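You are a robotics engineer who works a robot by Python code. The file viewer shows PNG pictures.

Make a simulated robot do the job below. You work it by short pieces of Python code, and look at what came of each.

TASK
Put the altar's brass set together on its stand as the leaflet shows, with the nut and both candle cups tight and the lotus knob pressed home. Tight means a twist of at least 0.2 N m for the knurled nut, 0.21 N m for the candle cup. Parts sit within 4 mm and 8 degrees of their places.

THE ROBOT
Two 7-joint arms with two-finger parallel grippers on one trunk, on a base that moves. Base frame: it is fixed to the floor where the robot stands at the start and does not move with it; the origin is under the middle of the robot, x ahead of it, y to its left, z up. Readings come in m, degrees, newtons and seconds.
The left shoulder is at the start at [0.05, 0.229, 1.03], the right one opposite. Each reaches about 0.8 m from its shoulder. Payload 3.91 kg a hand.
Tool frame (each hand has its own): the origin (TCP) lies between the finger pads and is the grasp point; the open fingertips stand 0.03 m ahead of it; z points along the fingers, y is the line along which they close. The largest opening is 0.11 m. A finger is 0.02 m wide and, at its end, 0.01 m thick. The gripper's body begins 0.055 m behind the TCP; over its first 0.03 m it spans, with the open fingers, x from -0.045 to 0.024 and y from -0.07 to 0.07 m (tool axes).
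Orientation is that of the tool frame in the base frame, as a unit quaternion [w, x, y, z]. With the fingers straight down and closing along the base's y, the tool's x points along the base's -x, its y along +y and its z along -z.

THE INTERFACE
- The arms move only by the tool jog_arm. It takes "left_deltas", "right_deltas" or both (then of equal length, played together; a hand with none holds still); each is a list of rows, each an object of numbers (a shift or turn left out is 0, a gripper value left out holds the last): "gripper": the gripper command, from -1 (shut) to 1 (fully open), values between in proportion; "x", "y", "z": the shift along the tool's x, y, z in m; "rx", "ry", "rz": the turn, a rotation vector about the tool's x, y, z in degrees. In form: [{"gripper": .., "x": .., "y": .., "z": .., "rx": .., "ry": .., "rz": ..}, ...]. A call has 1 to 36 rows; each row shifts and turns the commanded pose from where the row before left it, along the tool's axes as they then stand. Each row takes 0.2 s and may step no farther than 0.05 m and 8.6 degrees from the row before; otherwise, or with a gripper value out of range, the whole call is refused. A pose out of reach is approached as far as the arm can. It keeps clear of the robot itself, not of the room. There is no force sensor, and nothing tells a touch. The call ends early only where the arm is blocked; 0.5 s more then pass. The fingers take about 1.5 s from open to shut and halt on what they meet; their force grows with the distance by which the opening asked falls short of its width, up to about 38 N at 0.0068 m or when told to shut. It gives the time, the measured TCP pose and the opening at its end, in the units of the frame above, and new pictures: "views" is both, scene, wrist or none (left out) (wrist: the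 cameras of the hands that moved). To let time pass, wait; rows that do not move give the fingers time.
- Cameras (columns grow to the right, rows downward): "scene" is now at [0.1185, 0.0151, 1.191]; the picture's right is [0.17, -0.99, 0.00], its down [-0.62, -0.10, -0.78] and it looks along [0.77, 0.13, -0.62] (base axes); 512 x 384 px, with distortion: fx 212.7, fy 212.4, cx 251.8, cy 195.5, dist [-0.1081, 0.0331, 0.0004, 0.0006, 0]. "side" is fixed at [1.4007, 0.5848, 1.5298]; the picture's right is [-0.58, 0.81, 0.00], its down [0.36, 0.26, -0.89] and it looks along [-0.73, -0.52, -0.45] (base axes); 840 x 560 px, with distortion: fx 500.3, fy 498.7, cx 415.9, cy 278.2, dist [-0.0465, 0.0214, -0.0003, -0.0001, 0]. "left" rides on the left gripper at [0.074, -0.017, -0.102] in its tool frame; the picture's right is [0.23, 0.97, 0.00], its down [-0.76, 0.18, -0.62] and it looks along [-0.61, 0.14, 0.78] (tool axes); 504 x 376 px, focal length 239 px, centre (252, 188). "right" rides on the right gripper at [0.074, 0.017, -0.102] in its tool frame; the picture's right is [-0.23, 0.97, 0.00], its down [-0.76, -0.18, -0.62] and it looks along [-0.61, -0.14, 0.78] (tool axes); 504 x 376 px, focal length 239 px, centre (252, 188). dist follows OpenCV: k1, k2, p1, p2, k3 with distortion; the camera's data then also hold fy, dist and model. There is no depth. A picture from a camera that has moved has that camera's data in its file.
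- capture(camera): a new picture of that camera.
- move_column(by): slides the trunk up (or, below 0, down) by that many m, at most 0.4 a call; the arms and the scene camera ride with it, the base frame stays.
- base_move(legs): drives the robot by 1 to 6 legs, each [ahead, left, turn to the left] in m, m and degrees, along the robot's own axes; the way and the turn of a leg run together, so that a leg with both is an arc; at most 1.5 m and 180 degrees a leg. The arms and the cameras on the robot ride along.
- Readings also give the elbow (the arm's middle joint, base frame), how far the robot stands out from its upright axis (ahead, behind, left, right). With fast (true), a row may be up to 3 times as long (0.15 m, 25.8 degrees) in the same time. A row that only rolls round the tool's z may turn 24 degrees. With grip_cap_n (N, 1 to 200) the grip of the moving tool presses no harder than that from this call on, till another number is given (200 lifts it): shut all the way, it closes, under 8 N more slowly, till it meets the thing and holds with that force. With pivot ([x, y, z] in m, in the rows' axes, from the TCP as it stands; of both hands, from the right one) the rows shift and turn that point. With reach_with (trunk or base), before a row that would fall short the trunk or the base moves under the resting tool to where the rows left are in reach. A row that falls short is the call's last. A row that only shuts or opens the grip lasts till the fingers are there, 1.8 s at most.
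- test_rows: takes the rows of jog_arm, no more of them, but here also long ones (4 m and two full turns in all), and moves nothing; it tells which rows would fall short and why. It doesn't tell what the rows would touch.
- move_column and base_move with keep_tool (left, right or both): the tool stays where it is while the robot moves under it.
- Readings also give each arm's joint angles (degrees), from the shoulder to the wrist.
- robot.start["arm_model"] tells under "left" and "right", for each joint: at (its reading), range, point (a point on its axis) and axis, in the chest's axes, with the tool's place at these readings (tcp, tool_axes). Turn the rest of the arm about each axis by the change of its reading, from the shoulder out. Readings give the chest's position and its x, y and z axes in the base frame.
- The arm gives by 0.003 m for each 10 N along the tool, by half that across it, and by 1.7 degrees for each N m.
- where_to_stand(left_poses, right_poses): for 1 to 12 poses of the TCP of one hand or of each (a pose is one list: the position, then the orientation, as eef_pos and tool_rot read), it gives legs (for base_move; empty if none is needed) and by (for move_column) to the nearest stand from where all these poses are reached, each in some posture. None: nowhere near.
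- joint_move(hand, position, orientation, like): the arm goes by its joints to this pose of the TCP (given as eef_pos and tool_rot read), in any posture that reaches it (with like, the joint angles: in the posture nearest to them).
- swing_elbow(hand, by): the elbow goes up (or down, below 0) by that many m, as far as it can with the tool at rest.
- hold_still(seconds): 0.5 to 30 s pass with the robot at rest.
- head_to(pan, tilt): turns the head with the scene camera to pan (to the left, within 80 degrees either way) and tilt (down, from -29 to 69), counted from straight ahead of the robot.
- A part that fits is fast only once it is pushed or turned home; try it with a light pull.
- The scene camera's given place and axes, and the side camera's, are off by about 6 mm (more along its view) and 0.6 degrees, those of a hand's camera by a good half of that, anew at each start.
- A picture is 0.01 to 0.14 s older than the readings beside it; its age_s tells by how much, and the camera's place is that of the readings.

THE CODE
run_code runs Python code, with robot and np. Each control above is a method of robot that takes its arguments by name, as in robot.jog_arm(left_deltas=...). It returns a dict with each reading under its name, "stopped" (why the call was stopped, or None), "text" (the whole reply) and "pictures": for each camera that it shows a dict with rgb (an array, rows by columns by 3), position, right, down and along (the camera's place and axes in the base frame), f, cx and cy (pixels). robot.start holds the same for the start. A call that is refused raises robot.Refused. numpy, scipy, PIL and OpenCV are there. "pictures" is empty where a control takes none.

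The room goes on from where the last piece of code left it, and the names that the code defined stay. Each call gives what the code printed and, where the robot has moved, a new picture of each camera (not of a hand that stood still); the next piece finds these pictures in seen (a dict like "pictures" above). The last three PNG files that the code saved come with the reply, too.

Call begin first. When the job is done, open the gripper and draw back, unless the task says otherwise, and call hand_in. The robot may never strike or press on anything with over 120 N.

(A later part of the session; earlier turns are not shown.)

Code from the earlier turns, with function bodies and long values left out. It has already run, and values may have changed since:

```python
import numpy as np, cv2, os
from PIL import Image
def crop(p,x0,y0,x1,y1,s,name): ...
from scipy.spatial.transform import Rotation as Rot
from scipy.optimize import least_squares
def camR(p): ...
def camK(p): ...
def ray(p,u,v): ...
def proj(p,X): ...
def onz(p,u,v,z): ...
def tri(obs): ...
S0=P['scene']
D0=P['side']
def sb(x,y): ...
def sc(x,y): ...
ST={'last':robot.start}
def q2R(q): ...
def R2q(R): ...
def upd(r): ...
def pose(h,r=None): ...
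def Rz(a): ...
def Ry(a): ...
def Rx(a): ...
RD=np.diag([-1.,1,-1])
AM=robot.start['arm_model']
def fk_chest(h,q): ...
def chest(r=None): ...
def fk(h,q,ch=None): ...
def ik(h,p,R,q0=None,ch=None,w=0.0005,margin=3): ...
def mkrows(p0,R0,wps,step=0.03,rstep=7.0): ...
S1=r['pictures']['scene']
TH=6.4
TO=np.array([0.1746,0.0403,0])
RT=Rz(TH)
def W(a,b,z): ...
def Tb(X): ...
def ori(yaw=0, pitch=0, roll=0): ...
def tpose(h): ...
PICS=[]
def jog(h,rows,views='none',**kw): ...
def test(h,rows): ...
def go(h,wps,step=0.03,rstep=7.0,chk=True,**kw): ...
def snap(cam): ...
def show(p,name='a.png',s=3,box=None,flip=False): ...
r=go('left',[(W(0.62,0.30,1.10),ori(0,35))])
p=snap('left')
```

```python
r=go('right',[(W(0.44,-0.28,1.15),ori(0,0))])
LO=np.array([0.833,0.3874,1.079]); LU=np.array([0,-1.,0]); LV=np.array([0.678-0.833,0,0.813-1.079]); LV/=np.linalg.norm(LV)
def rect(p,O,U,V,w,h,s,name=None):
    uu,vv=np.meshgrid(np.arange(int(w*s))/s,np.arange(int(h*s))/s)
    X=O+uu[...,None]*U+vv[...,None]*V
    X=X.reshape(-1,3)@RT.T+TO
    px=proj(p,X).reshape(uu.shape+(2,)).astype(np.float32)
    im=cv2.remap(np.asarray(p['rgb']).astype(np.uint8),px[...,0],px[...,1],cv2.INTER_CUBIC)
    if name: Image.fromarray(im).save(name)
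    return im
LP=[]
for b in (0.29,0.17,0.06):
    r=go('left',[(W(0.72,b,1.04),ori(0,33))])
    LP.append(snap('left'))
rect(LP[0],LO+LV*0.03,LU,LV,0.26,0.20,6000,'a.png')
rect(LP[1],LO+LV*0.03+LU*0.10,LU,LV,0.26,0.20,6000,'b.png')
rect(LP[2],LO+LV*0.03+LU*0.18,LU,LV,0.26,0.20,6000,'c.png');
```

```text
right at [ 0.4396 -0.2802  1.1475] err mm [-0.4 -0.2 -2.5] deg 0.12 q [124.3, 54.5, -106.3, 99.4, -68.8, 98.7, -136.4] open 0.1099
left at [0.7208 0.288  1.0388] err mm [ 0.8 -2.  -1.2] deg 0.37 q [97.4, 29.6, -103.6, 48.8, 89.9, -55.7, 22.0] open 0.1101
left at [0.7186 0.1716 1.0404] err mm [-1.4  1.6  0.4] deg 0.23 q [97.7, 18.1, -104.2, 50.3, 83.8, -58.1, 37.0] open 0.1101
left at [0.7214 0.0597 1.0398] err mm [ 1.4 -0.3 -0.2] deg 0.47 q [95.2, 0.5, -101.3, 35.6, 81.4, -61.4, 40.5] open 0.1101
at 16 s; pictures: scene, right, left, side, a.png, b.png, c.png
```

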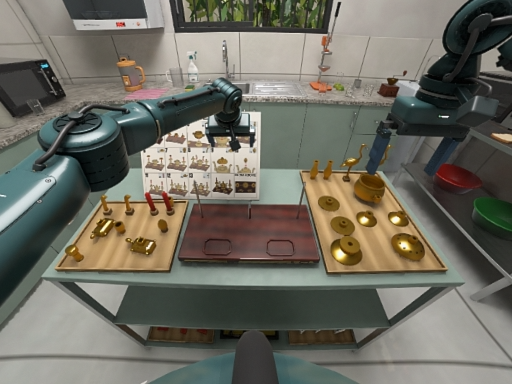

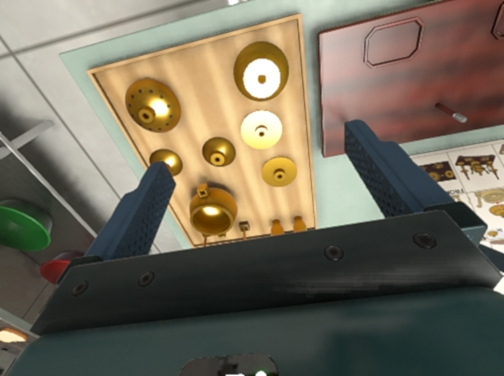

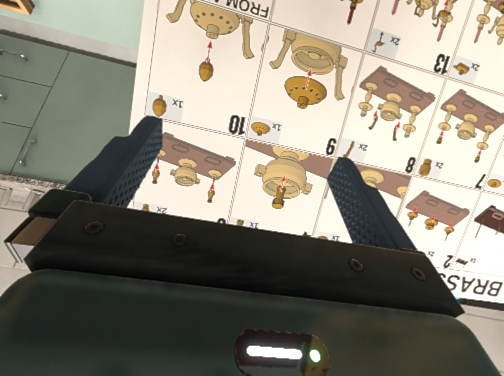

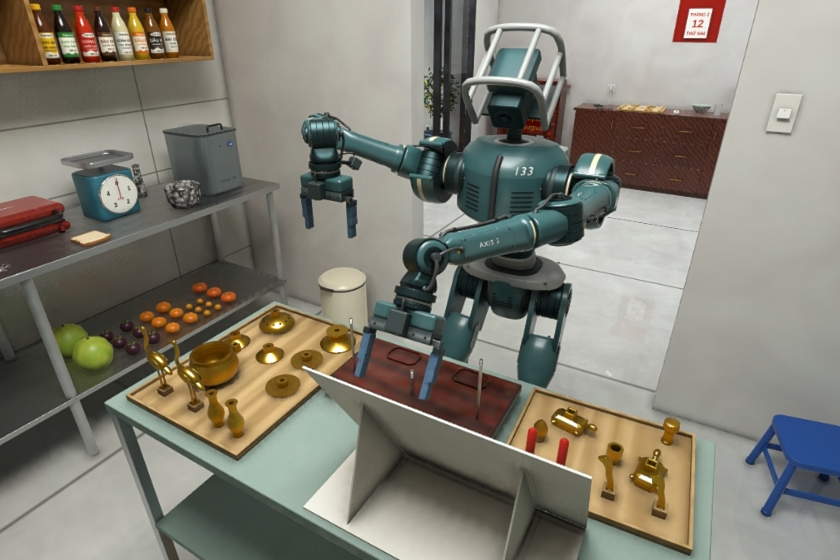

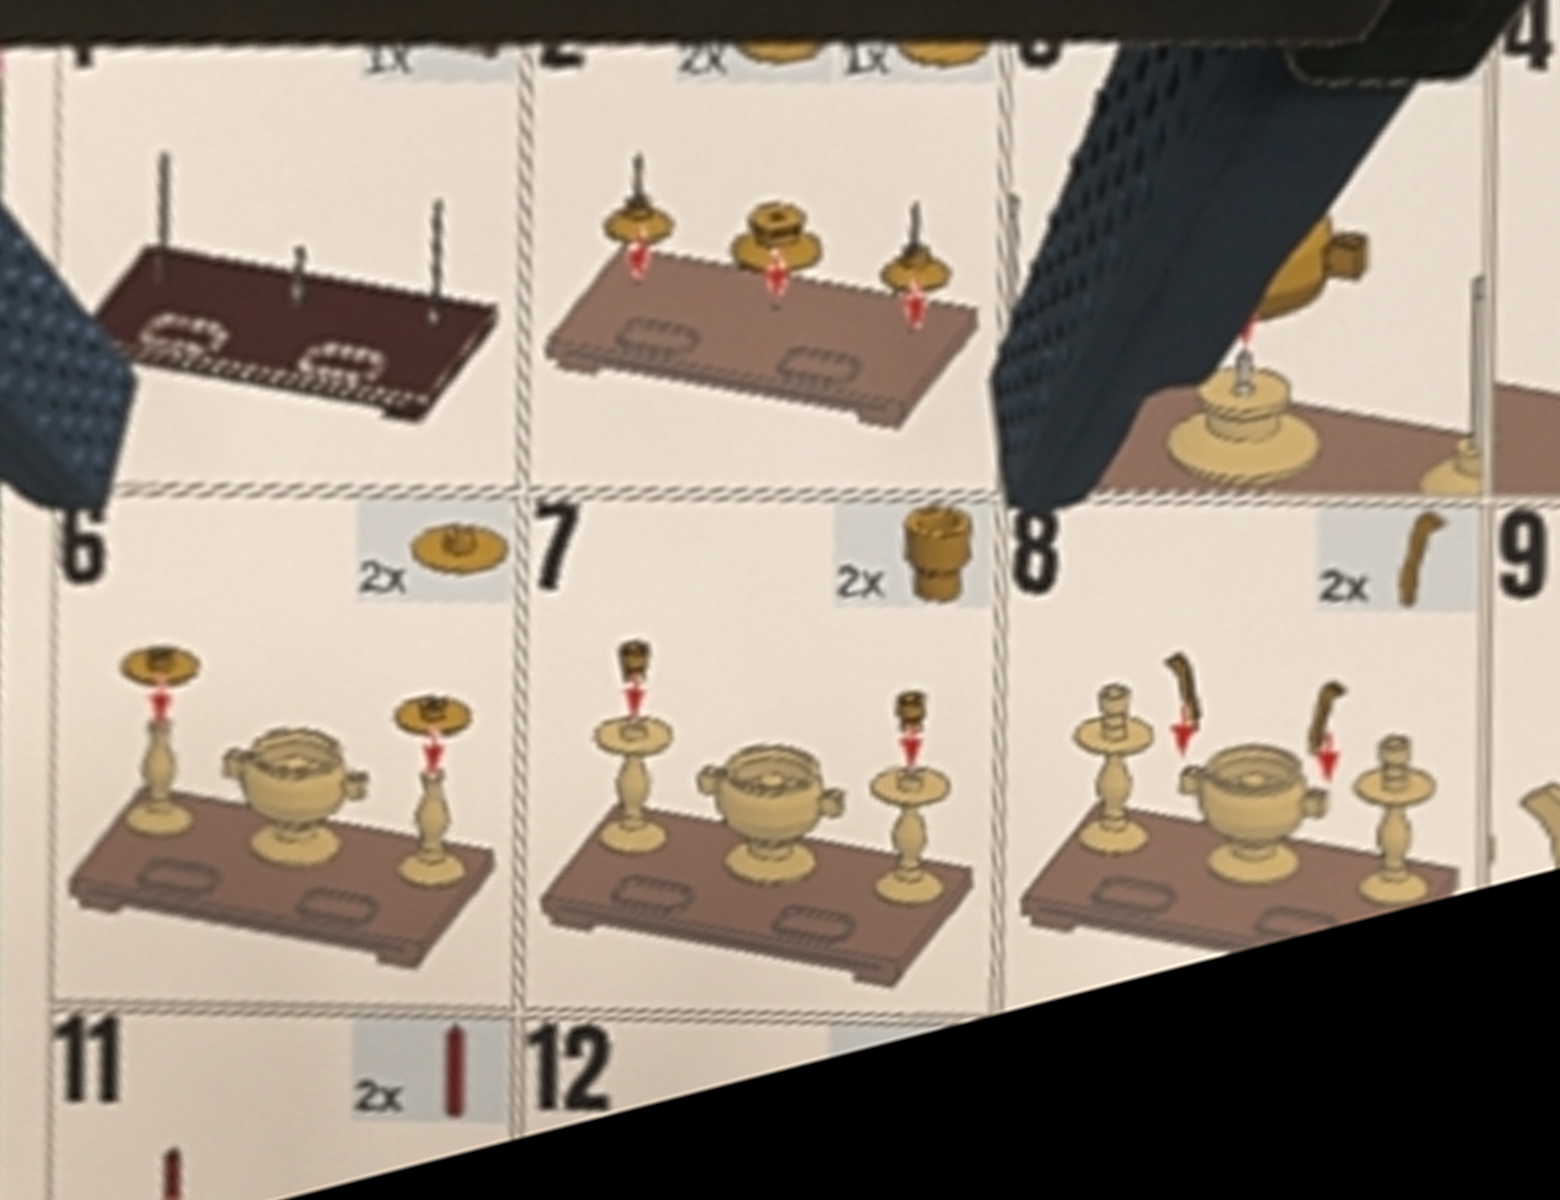

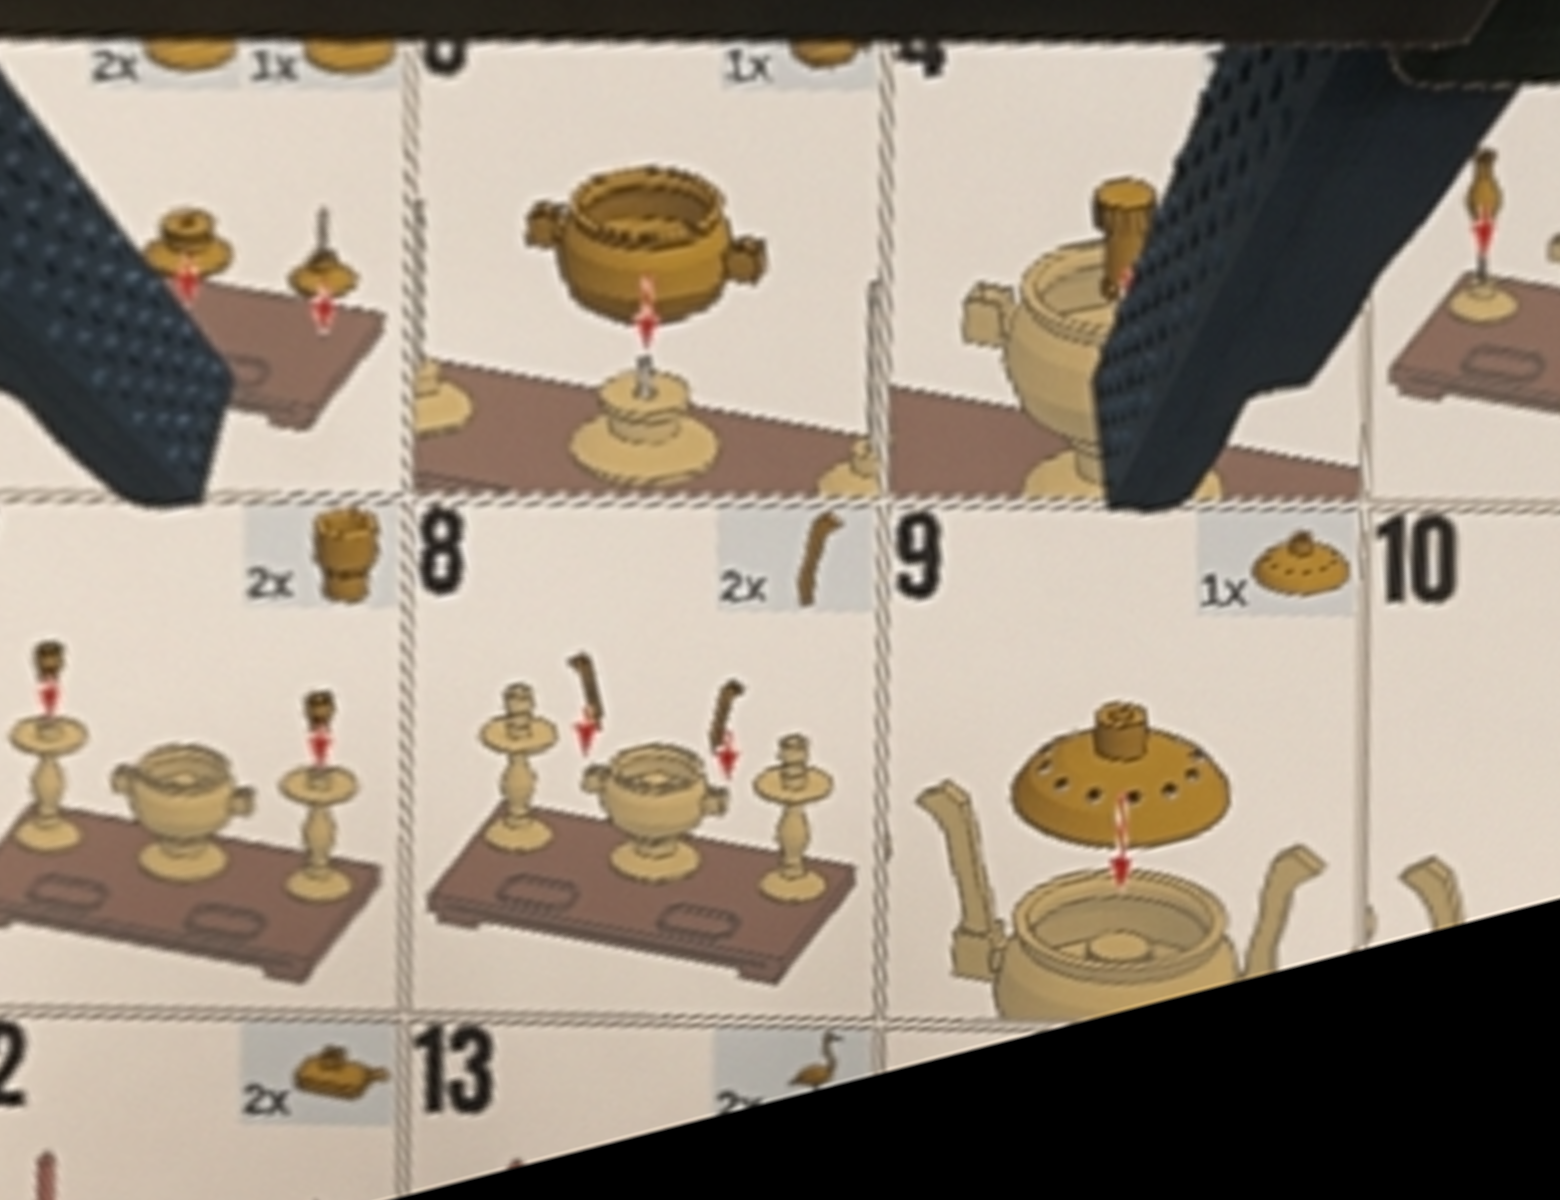

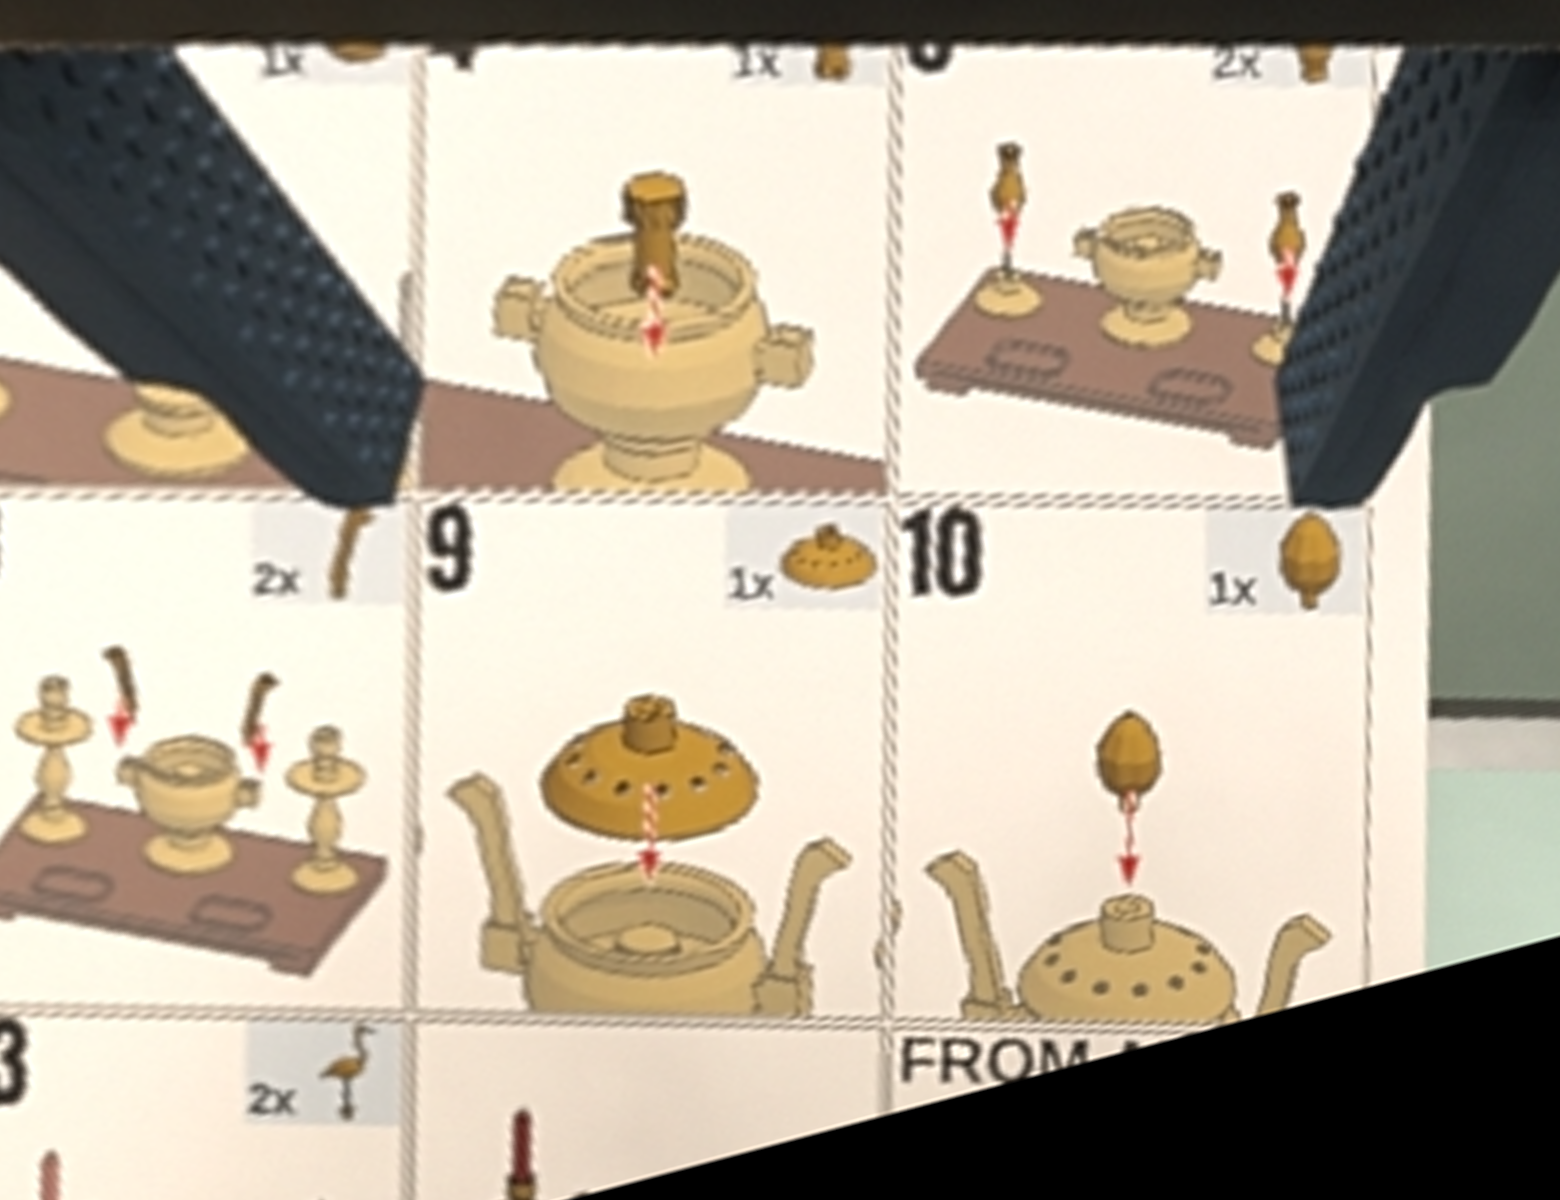

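```python
for b in (0.06,0.17,0.29):
    r=go('left',[(W(0.67,b,0.975),ori(0,18))])
    LP.append(snap('left'))
rect(LP[3],LO+LV*0.19+LU*0.23,LU,LV,0.19,0.12,8000,'a.png')
rect(LP[4],LO+LV*0.19+LU*0.12,LU,LV,0.19,0.12,8000,'b.png')
rect(LP[5],LO+LV*0.19+LU*0.0,LU,LV,0.19,0.12,8000,'c.png');
```

```text
left at [0.6685 0.0599 0.9729] err mm [-1.5 -0.1 -2.1] deg 0.28 q [92.5, 2.5, -103.5, 40.4, 90.3, -69.2, 39.7] open 0.1101
left at [0.671  0.1699 0.9757] err mm [ 1.  -0.1  0.7] deg 0.56 q [94.4, 18.9, -104.4, 51.7, 91.6, -67.1, 34.0] open 0.1101
left at [0.6702 0.291  0.9748] err mm [ 0.2  1.  -0.2] deg 0.34 q [92.1, 31.2, -102.1, 51.8, 91.4, -65.8, 22.0] open 0.1101
at 19 s; pictures: scene, left, side, a.png, b.png, c.png
```

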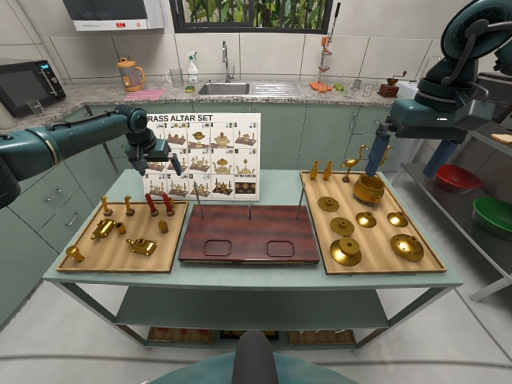

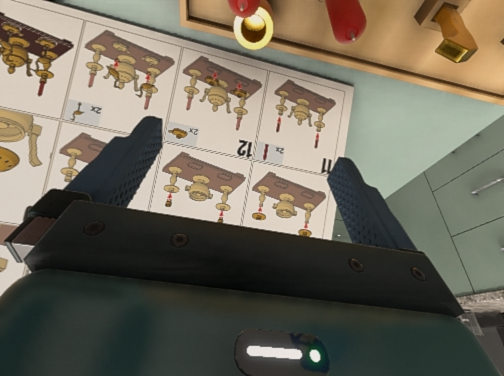

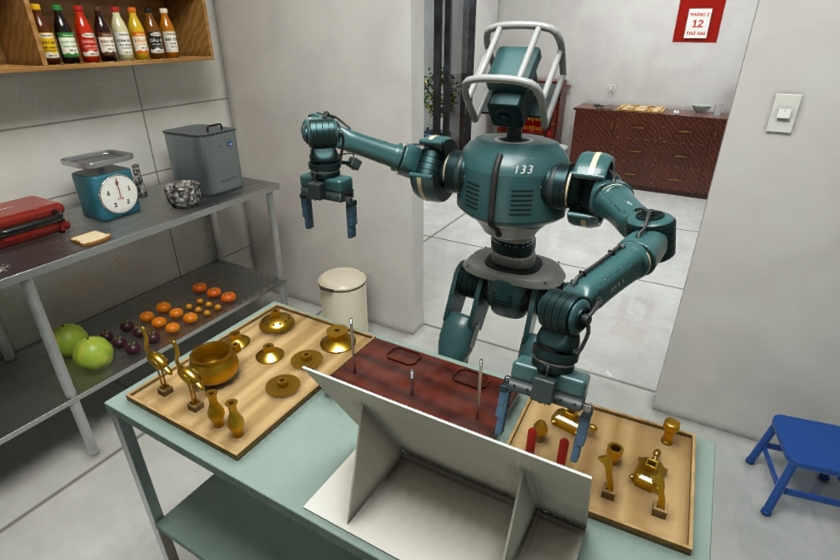

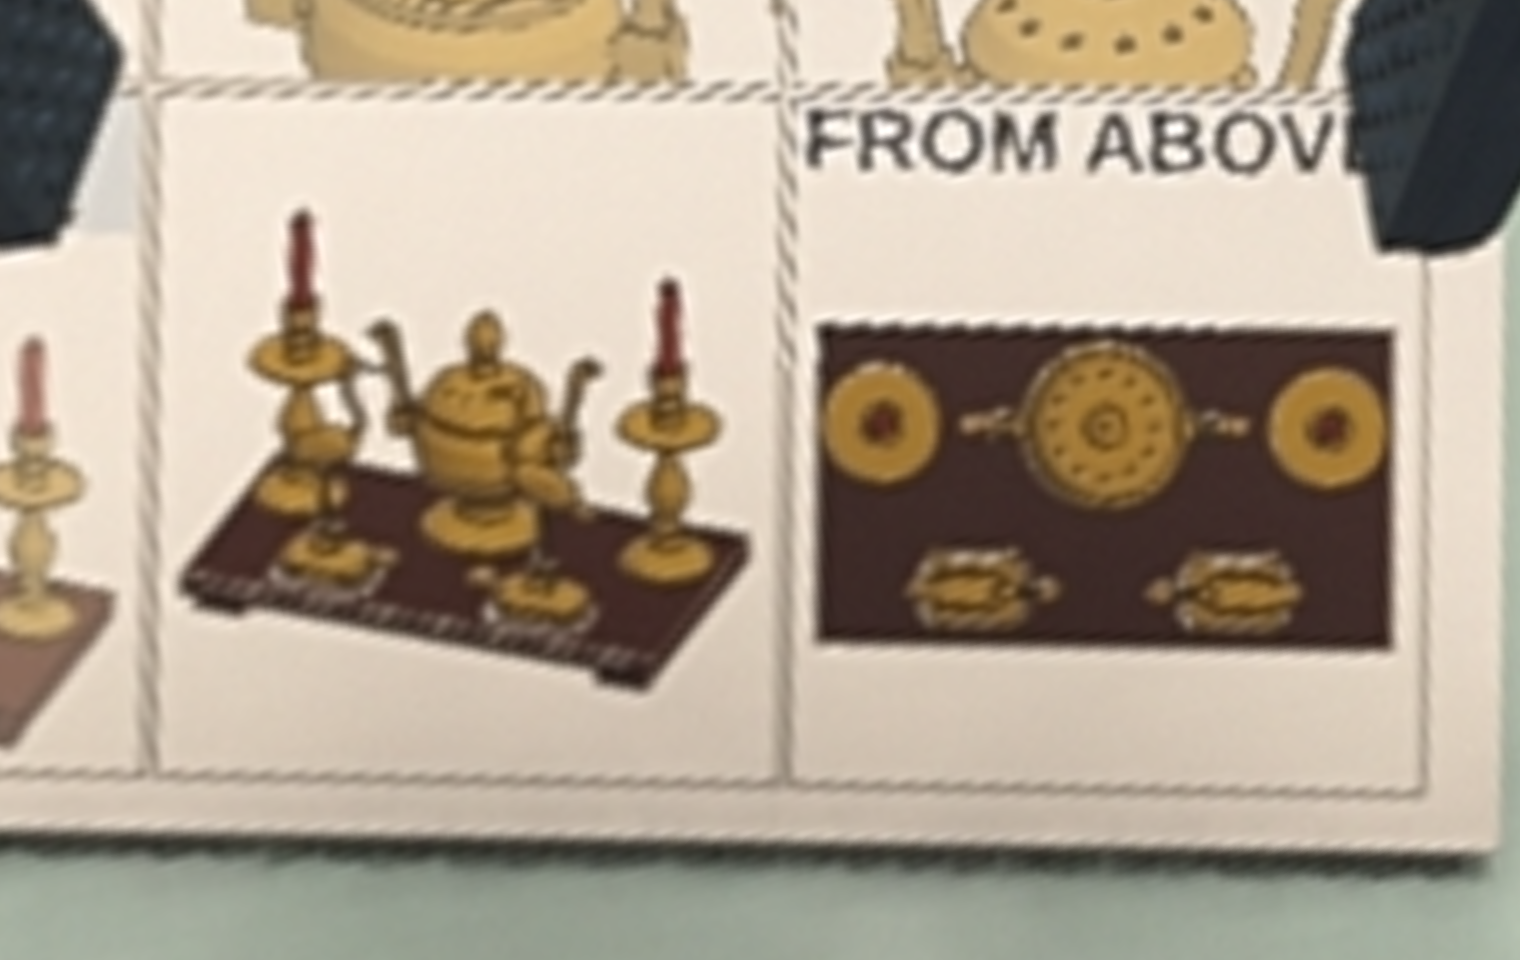

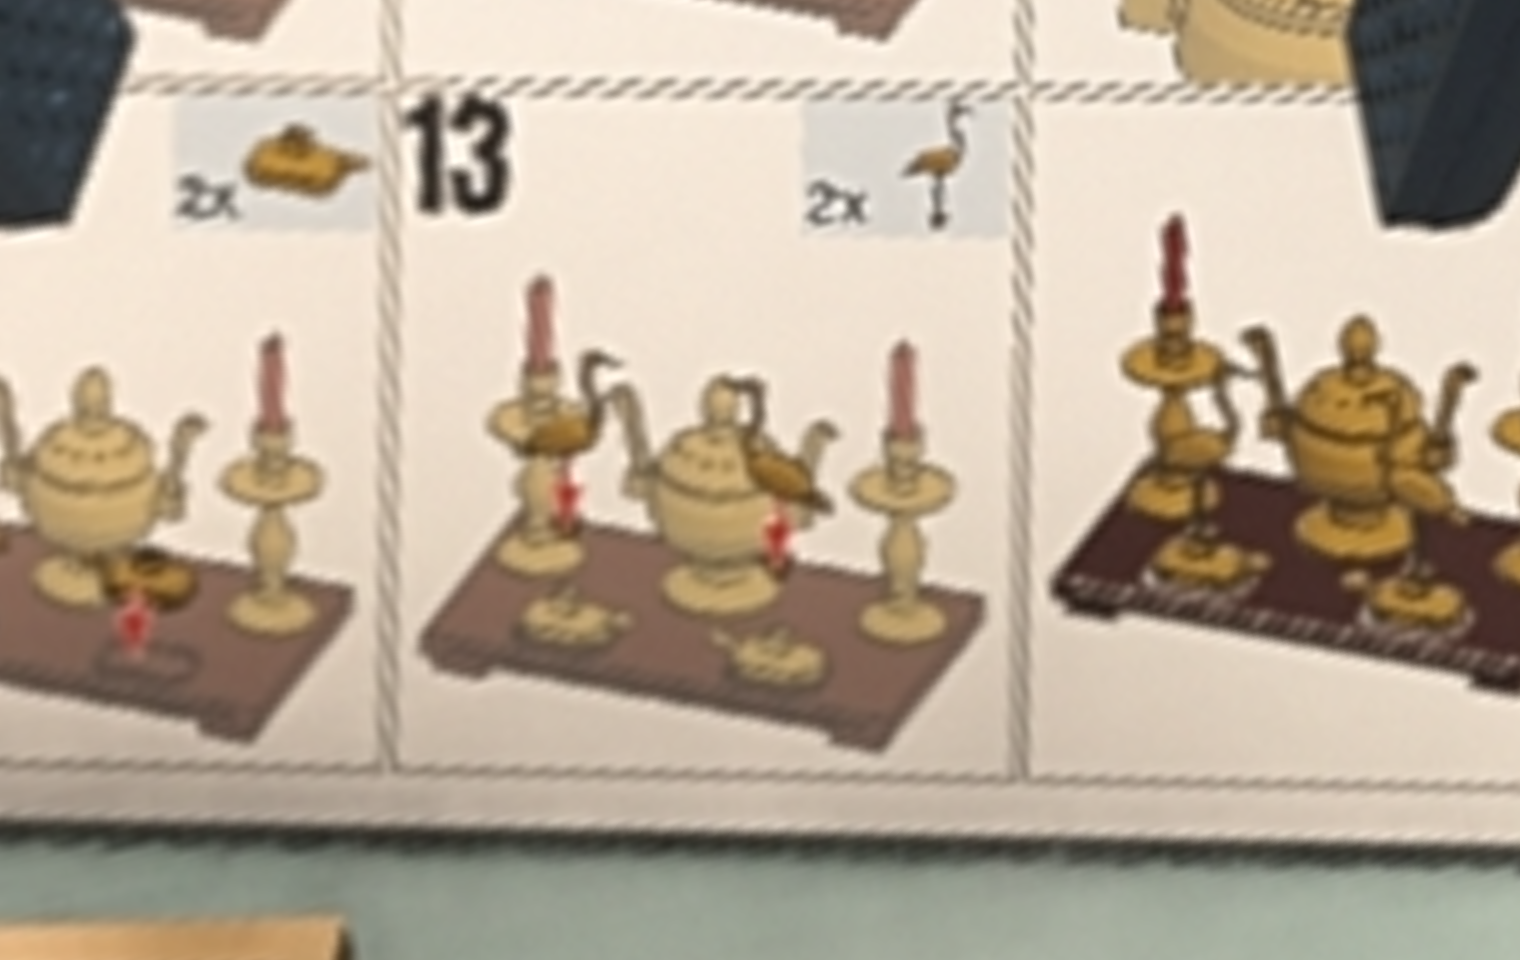

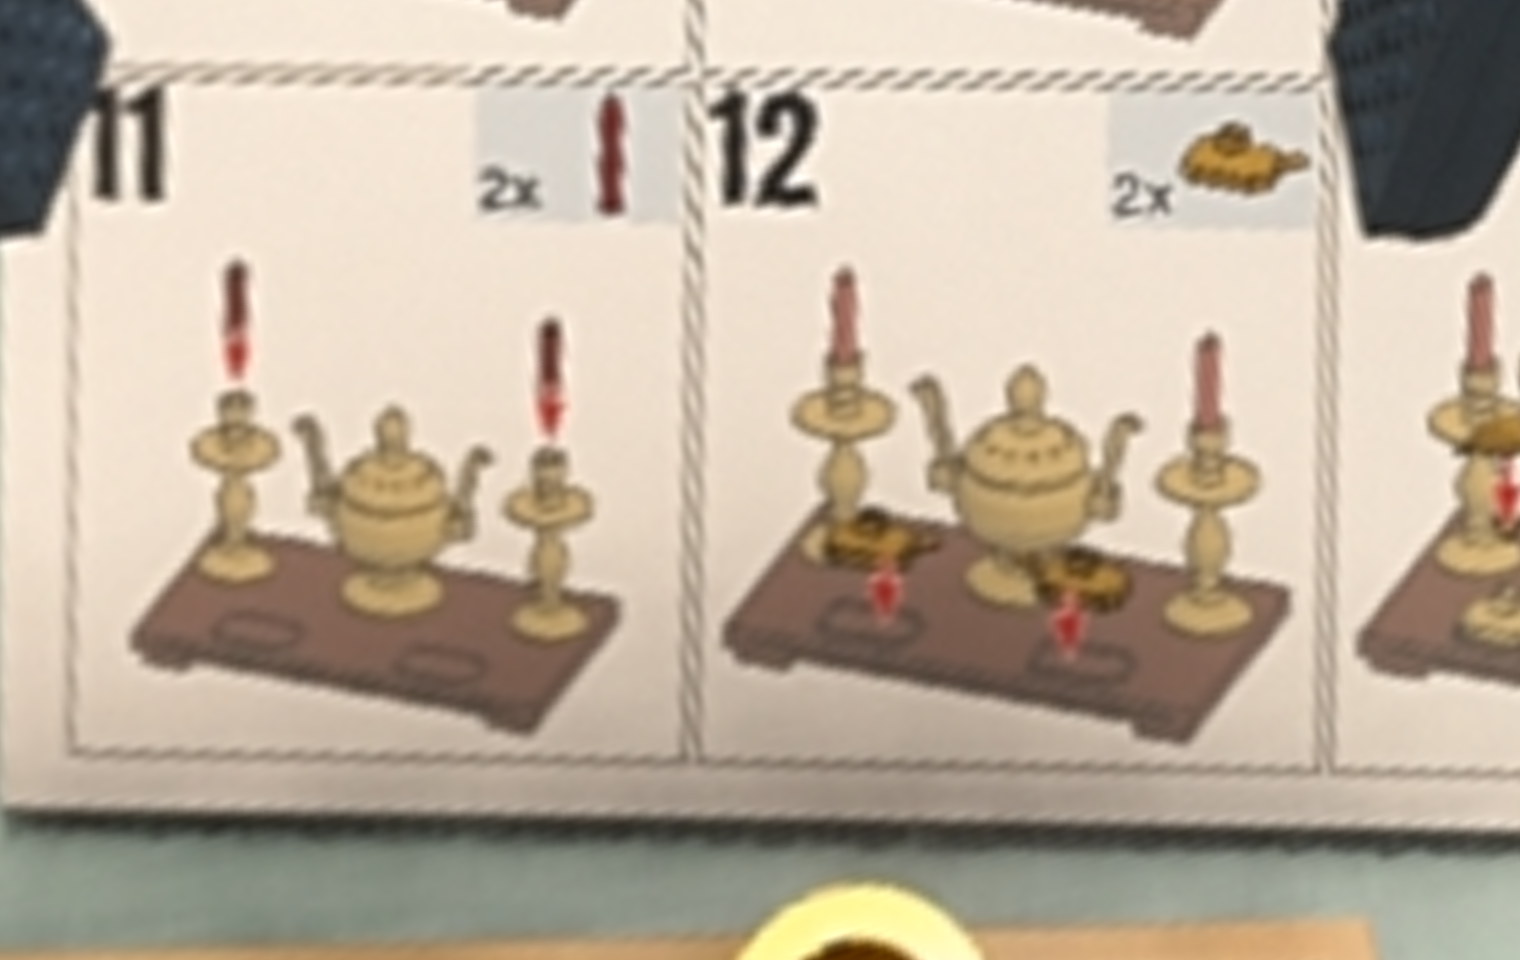

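```python
def boxpts(x0,x1,y0,y1,z0,z1,d=0.008):
    g=[np.linspace(a,b,max(2,int(np.ceil((b-a)/d))+1)) for a,b in((x0,x1),(y0,y1),(z0,z1))]
    X=np.stack(np.meshgrid(*g,indexing='ij'),-1).reshape(-1,3)
    m=np.zeros(len(X),bool)
    for i,(a,b) in enumerate(((x0,x1),(y0,y1),(z0,z1))): m|=np.isclose(X[:,i],a)|np.isclose(X[:,i],b)
    return X[m]
def handpts(h,op=0.11):
    s=-1 if h=='left' else 1
    f=[boxpts(-0.01,0.01,op/2,op/2+0.01,0.0,0.03,0.005),boxpts(-0.012,0.012,op/2,op/2+0.02,-0.055,0.0,0.006)]
    f+= [a*[1,-1,1] for a in f]
    return np.vstack(f+[boxpts(-0.045,0.024,-0.07,0.07,-0.085,-0.055),boxpts(-0.045,0.04,-0.075,0.075,-0.13,-0.085,0.012),boxpts(-0.045,0.045,-0.045,0.045,-0.24,-0.13,0.015),boxpts(0.04,0.10,s*0.017-0.025,s*0.017+0.025,-0.135,-0.088)])
OBS={}  # name: (a,b,r,z0,z1) upright cylinders in table frame
for n,X in (('rodL',[0.7203,0.2495,0.9882]),('rodC',[0.736,0.1047,0.9104]),('rodR',[0.7528,-0.0418,0.9873])):
    t=Tb(X); OBS[n]=(t[0],t[1],0.005,0.8,t[2]); print(n,t)
OBS['trayLparts']=(0.55,0.36,0.17,0.8,0.915); OBS['cranes']=(0.80,-0.34,0.12,0.8,1.0); OBS['trayRparts']=(0.65,-0.35,0.17,0.8,0.90);OBS['vases']=(0.8,-0.22,0.05,0.8,0.91)
LN=np.array([LV[2],0,-LV[0]]); LN=LN if LN[2]>0 else -LN
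def sdist(X,skip=()):
    out={}
    D=X-LO; u=D@LU; v=D@LV; n=D@LN
    du=np.maximum(np.maximum(-u,u-0.422),0); dv=np.maximum(np.maximum(-v,v-0.31),0); dn=np.maximum(np.maximum(n,-n-0.1),0)
    out['leaflet']=np.sqrt(du**2+dv**2+dn**2).min()
    def box(a0,a1,b0,b1,z1):
        d=np.stack([np.maximum(a0-X[:,0],X[:,0]-a1),np.maximum(b0-X[:,1],X[:,1]-b1),X[:,2]-z1],1)
        return (np.linalg.norm(np.maximum(d,0),axis=1)+np.minimum(d.max(1),0)).min()
    out['table']=box(0.34,0.95,-0.6,0.6,0.817); out['stand']=box(0.42,0.62,-0.19,0.19,0.846)
    for k,(a,b,r,z0,z1) in OBS.items():
        d=np.stack([np.hypot(X[:,0]-a,X[:,1]-b)-r,np.maximum(X[:,2]-z1,z0-X[:,2])],1)
        out[k]=(np.linalg.norm(np.maximum(d,0),axis=1)+np.minimum(d.max(1),0)).min()
    k=min((k for k in out if not any(k.startswith(s) for s in skip)),key=out.get); return out[k],k
def clear(h,p0,R0,wps,op=0.11,skip=(),extra=None):
    H=handpts(h,op); best=(9,None,None)
    if extra is not None: H=np.vstack([H,extra])
    for j,wp in enumerate(wps):
        p1=np.array(wp[0]);R1=R0 if wp[1] is None else wp[1]
        rv=Rot.from_matrix(R0.T@R1).as_rotvec(); n=int(max(2,np.linalg.norm(p1-p0)/0.008,np.linalg.norm(rv)/0.07))
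        for t in np.linspace(0,1,n+1):
            X=(p0+t*(p1-p0)+H@(R0@Rot.from_rotvec(rv*t).as_matrix()).T-TO)@RT
            d,k=sdist(X,skip)
            if d<best[0]: best=(round(float(d),4),k,j+round(float(t),2))
        p0,R0=p1,R1
    return best
CMD={h:pose(h) for h in('left','right')}
def go(h,wps,step=0.03,rstep=7.0,chk=True,minclear=0.01,skip=(),op=None,extra=None,quiet=False,**kw):
    p0,R0=CMD[h]
    if minclear is not None:
        c=clear(h,p0,R0,wps,ST['last'][h+'_opening'] if op is None else op,skip,extra)
        if c[0]<minclear: raise RuntimeError('clearance %s'%(c,))
    else: c=None
    rows=mkrows(p0,R0,wps,step,rstep)
    if chk:
        t=test(h,rows if len(rows)<=36 else mkrows(p0,R0,[w[:2] for w in wps],0.3,60))
        if not t.startswith('every row is in reach'): raise RuntimeError('unreachable: '+t)
    r=jog(h,rows,**kw)
    R1=([w[1] for w in wps if w[1] is not None] or [R0])[-1]
    CMD[h]=(np.array(wps[-1][0],float),R1)
    p,R=pose(h); e=np.degrees(Rot.from_matrix(RT.T@R@R1.T@RT).as_rotvec())
    if not quiet or r['stopped']: print(h,'at',Tb(p),'err mm',np.round((RT.T@(p-wps[-1][0]))*1000,1),'deg',np.round(e,2),'q',np.round(r[h+'_joint angles']).astype(int),'open',r[h+'_opening'],'clr',c)
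    if r['stopped']:
        CMD[h]=pose(h); raise RuntimeError('stopped: '+str(r['stopped']))
    return r
def snap(cam):
    p=robot.capture(camera=cam)['pictures'][cam]
    p=dict(p); p['cam']=cam
    if cam in('left','right'): p['tcp']=pose(cam); p['cmd']=CMD[cam]; p['q']=ST['last'][cam+'_joint angles']; p['op']=ST['last'][cam+'_opening']
    p['id']=len(PICS); PICS.append(p); return p
CAL={'left':[],'right':[]}
def calrun(h,lst):
    for (v,b,d,yaw,pitch,roll) in lst:
        tgt=LO+LV*v; tgt[1]=b
        R=ori(yaw,pitch,roll); p=W(*tgt)-R[:,2]*d
        try: go(h,[(p,R)],minclear=0.025)
        except RuntimeError as e:
            print('skip',(v,b,d,yaw,pitch,roll),str(e)[:150])
            if 'stopped' in str(e): break
            continue
        CAL[h].append(snap(h))
go('left',[(W(0.66,0.27,1.06),ori(0,25))])
calrun('left',[(0.2,0.27,0.17,0,25,0),(0.2,0.27,0.17,0,25,45),(0.2,0.25,0.17,0,25,90),(0.2,0.22,0.19,-20,30,130),(0.2,0.2,0.17,-40,35,70),(0.2,0.15,0.15,-40,35,0),(0.2,0.15,0.17,-40,45,-45),(0.2,0.2,0.18,0,30,-45),(0.2,0.25,0.18,0,25,-90),(0.2,0.28,0.18,30,30,-120),(0.15,0.3,0.18,35,45,-40),(0.15,0.3,0.16,35,45,20),(0.13,0.2,0.18,0,60,0),(0.23,0.2,0.18,0,10,0),(0.2,0.2,0.26,0,30,0),(0.18,0.1,0.2,-10,35,0)])
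```

```text
rodL [0.5656 0.1471 0.9882]
rodC [0.5651 0.0014 0.9104]
rodR [ 0.5654 -0.146   0.9873]
left at [0.6583 0.2686 1.06  ] err mm [-1.7 -1.4  0. ] deg [ 0.02  0.24 -0.06] q [ 101   36 -102   66   88  -68   31] open 0.1101 clr (0.0281, 'trayLparts', 0.0)
left at [0.66   0.2689 1.0611] err mm [-0.5 -1.1  0.8] deg [-0.13  0.14  0.03] q [ 101   36 -102   66   88  -68   31] open 0.1101 clr (0.1093, 'leaflet', 1.0)
left at [0.6589 0.2693 1.0598] err mm [-1.5 -0.7 -0.5] deg [-0.03  0.05 -0.28] q [ 101   36 -101   66   87  -67  -14] open 0.1101 clr (0.0847, 'leaflet', 1.0)
left at [0.6601 0.2486 1.0616] err mm [-0.3 -1.4  1.3] deg [ 0.07  0.05 -0.32] q [ 102   34 -102   66   88  -68  -57] open 0.1101 clr (0.0775, 'leaflet', 0.82)
left at [0.6414 0.2514 1.0715] err mm [-1.6 -1.1  0.8] deg [-0.1  -0.3  -0.17] q [ 101   43  -99   75   92  -62 -117] open 0.1101 clr (0.0779, 'leaflet', 0.0)
left at [0.6571 0.2605 1.045 ] err mm [-0.5 -2.2 -0.5] deg [-0.11  0.1   0.1 ] q [ 95  43 -95  65 106 -57 -91] open 0.1101 clr (0.0689, 'trayLparts', 1.0)
left at [0.6665 0.2028 1.0317] err mm [ 0.1 -2.5  2.6] deg [-0.03  0.12 -0.19] q [  96   36 -101   65  107  -52  -16] open 0.1101 clr (0.0494, 'rodL', 0.88)
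left at [0.6394 0.2266 1.0281] err mm [-0.8 -0.6  1.7] deg [-0.25  0.08  0.18] q [  95   48 -102   79  106  -38   30] open 0.1101 clr (0.0527, 'trayLparts', 1.0)
left at [0.6424 0.1985 1.0633] err mm [ 0.1 -1.5  1.2] deg [0.05 0.21 0.26] q [ 109   32 -114   78   87  -60   94] open 0.1101 clr (0.0527, 'trayLparts', 0.0)
left at [0.6543 0.2488 1.0691] err mm [-1.9 -1.2 -0.2] deg [ 0.01  0.21 -0.01] q [ 108   33 -112   67   95  -65  124] open 0.1101 clr (0.0861, 'leaflet', 1.0)
left at [0.6537 0.2337 1.064 ] err mm [-0.6 -1.3  1.9] deg [-0.27  0.2  -0.2 ] q [  62   -9    6   69  -26 -103  142] open 0.1101 clr (0.0665, 'rodL', 0.93)
left at [0.652  0.2252 1.0771] err mm [-1.2 -1.8  0.4] deg [-0.33  0.33 -0.29] q [  57    2  -18   78  -15 -101   80] open 0.1101 clr (0.0652, 'rodL', 0.11)
left at [0.6631 0.2338 1.0637] err mm [-1.7 -1.3  1.2] deg [ 0.15 -0.01 -0.51] q [ 61  12 -31  74  -1 -98  30] open 0.1101 clr (0.0604, 'rodL', 1.0)
left at [0.6102 0.2003 1.0591] err mm [-1.4  0.3  2.4] deg [-0.34 -0.2  -0.1 ] q [ 40  22 -24 106  11 -78  28] open 0.1101 clr (0.0589, 'rodL', 0.14)
left at [0.6837 0.198  1.0595] err mm [-2.2 -2.   2. ] deg [-0.19  0.02 -0.32] q [ 86   2 -26  23  27 -97   8] open 0.1101 clr (0.0679, 'rodL', 0.0)
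left at [0.6006 0.1992 1.1339] err mm [-1.7 -0.8  2.5] deg [-0.13  0.07 -0.15] q [  66   14  -22   86   27 -114   22] open 0.1101 clr (0.0892, 'leaflet', 0.0)
left at [0.6265 0.1205 1.0877] err mm [-2.9  0.6  0.4] deg [ 0.13  0.07 -0.21] q [  62    9  -28   83   25 -101   20] open 0.1101 clr (0.1063, 'rodL', 1.0)
at 55 s; pictures: scene, left, side
```

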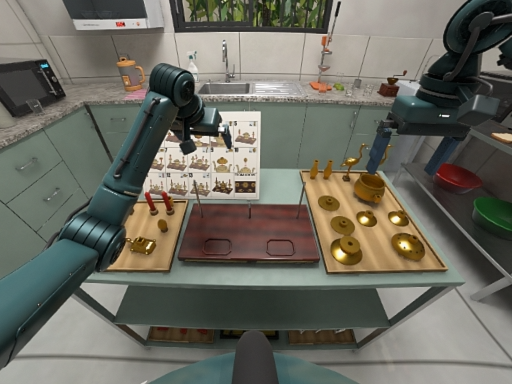

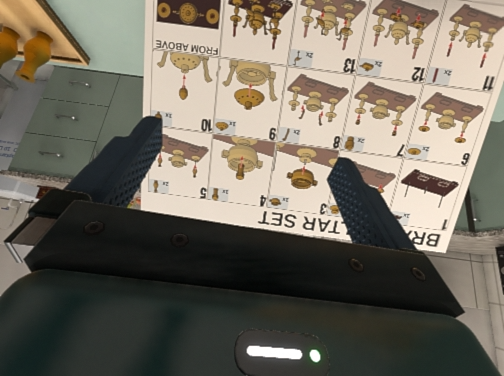

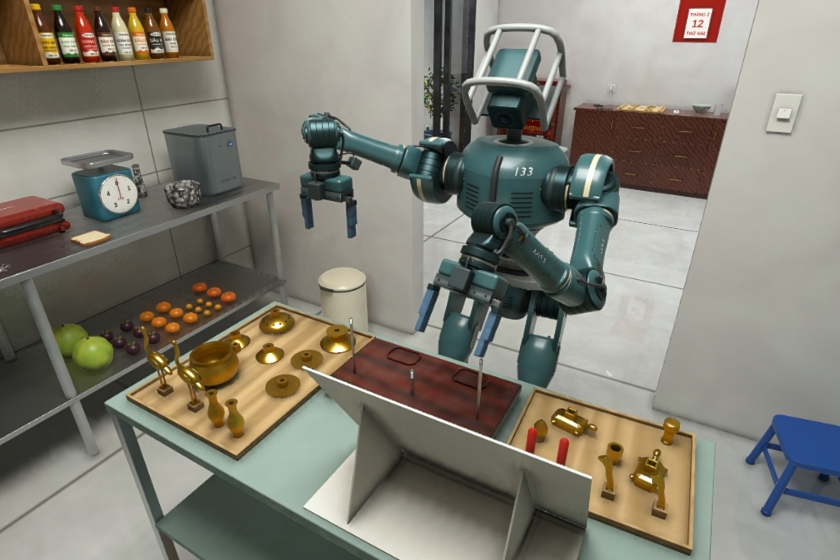

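```python
print(ST['last']['left_elbow'],Tb(ST['last']['left_elbow']))
go('left',[(W(0.50,0.33,1.12),ori(0,10))])
r=upd(robot.swing_elbow(hand='left',by=0.28)); print(r['text'])
print('cmd-meas',CMD['left'][0]-pose('left')[0])
q=np.array(r['right_joint angles']); ql=q.copy(); ql[4]+=180; ql[5]*=-1; ql[6]+=180
print(ql, fk('right',ql)[:2])
```

```text
[0.4708, 0.3421, 1.05] [0.328  0.2669 1.05  ]
left at [0.5006 0.3292 1.1228] err mm [ 0.6 -0.8  2.8] deg [-0.32 -0.09 -0.21] q [  77   51  -46   93   76 -115   33] open 0.1101 clr (0.0809, 'rodL', 0.35)
t: 59.5
left_eef_pos: [0.6355, 0.4236, 1.123]
left_tool_rot: [0.088, -0.054, 0.995, 0.002]
left_opening: 0.1101
left_joint angles: [144.3, 46.4, -145.3, 93.1, 119.6, -70.8, 27.0]
left_elbow: [0.316, 0.5039, 1.3506]
left hand out of reach, approached as far as the arm can: row 1
right_eef_pos: [0.6427, -0.189, 1.1475]
right_tool_rot: [0.0, -0.056, 0.998, 0.0]
right_opening: 0.1099
right_joint angles: [125.7, 54.3, -108.4, 99.5, -68.2, 97.8, -136.6]
right_elbow: [0.4333, -0.4045, 1.2905]
trunk travel left (down, up): [-0.4, 0.103]
robot x, y, heading: [0.1747, 0.0405, 6.3]
stands out: [0.535, 0.295, 0.519, 0.538]
chest position: [0.174, 0.0397, 1.1813]
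chest axes: [[0.9938, 0.1108, -0.0001], [-0.1108, 0.9938, -0.0002], [0.0001, 0.0002, 1.0]]
head pan, tilt: [0.0, 41.9]
cmd-meas [-0.0008  0.0004 -0.003 ]
[ 125.7   54.3 -108.4   99.5  111.8  -97.8   43.4] (array([ 0.6433, -0.1896,  1.1485]), array([[-0.9939, -0.11  , -0.001 ],
       [-0.11  ,  0.9939, -0.0011],
       [ 0.0011, -0.001 , -1.    ]]))
at 60 s; pictures: scene, left, side
```

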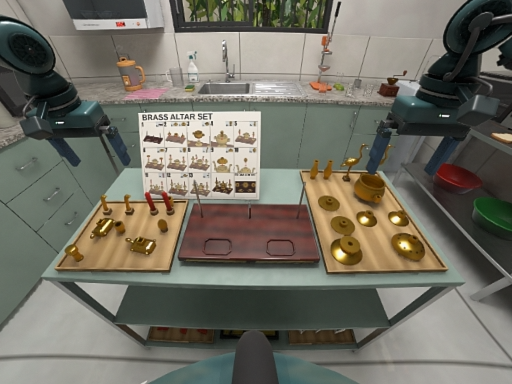

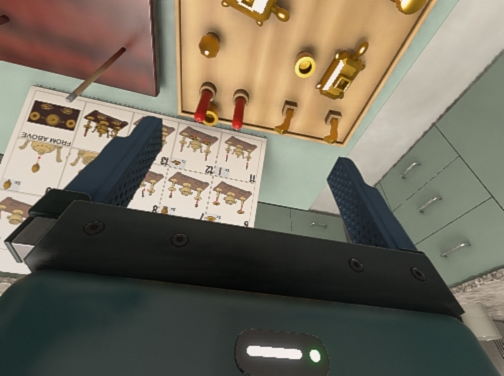

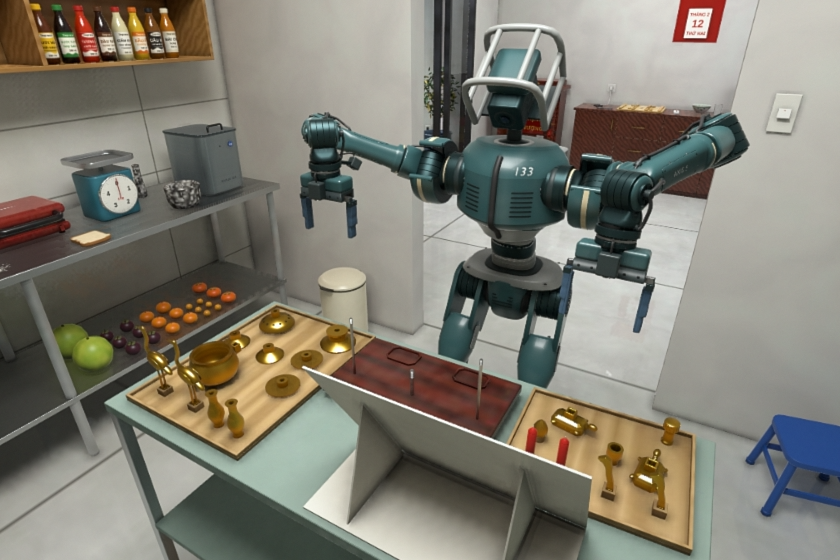

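```python
go('right',[(W(0.46,-0.28,1.20),ori(0,20))])
q=np.array(ST['last']['right_joint angles']); ql=q.copy(); ql[4]+=180; ql[5]*=-1; ql[6]+=180
print(ql)
try:
    r=upd(robot.joint_move(hand='right',position=[float(x) for x in CMD['right'][0]],orientation=R2q(CMD['right'][1]),like=[float(x) for x in ql])); print(r['text'])
except robot.Refused as e: print('refused',e)
```

```text
right at [ 0.4616 -0.2791  1.2017] err mm [1.6 0.9 1.7] deg [-0.08  0.04 -0.01] q [ 131   58 -104  105  -78   91 -134] open 0.1099 clr (0.184, 'rodR', 0.0)
[ 130.6   57.6 -103.8  104.6  101.5  -91.1   45.7]
t: 65.7
left_eef_pos: [0.6354, 0.4235, 1.123]
left_tool_rot: [0.088, -0.054, 0.995, 0.002]
left_opening: 0.1101
left_joint angles: [144.3, 46.5, -145.2, 93.1, 119.6, -70.9, 27.0]
left_elbow: [0.3169, 0.5045, 1.3496]
right_eef_pos: [0.6626, -0.1862, 1.1999]
right_tool_rot: [0.174, -0.053, 0.983, 0.011]
right_opening: 0.1099
right_joint angles: [126.4, 58.4, -98.3, 105.3, 99.7, -93.2, 46.6]
right_elbow: [0.4208, -0.4199, 1.2833]
trunk travel left (down, up): [-0.4, 0.103]
robot x, y, heading: [0.1747, 0.0405, 6.3]
stands out: [0.535, 0.295, 0.52, 0.548]
chest position: [0.174, 0.0396, 1.181]
chest axes: [[0.9939, 0.1107, 0.0], [-0.1107, 0.9939, -0.0002], [0.0, 0.0002, 1.0]]
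head pan, tilt: [0.0, 41.9]
at 66 s; pictures: scene, right, side
```

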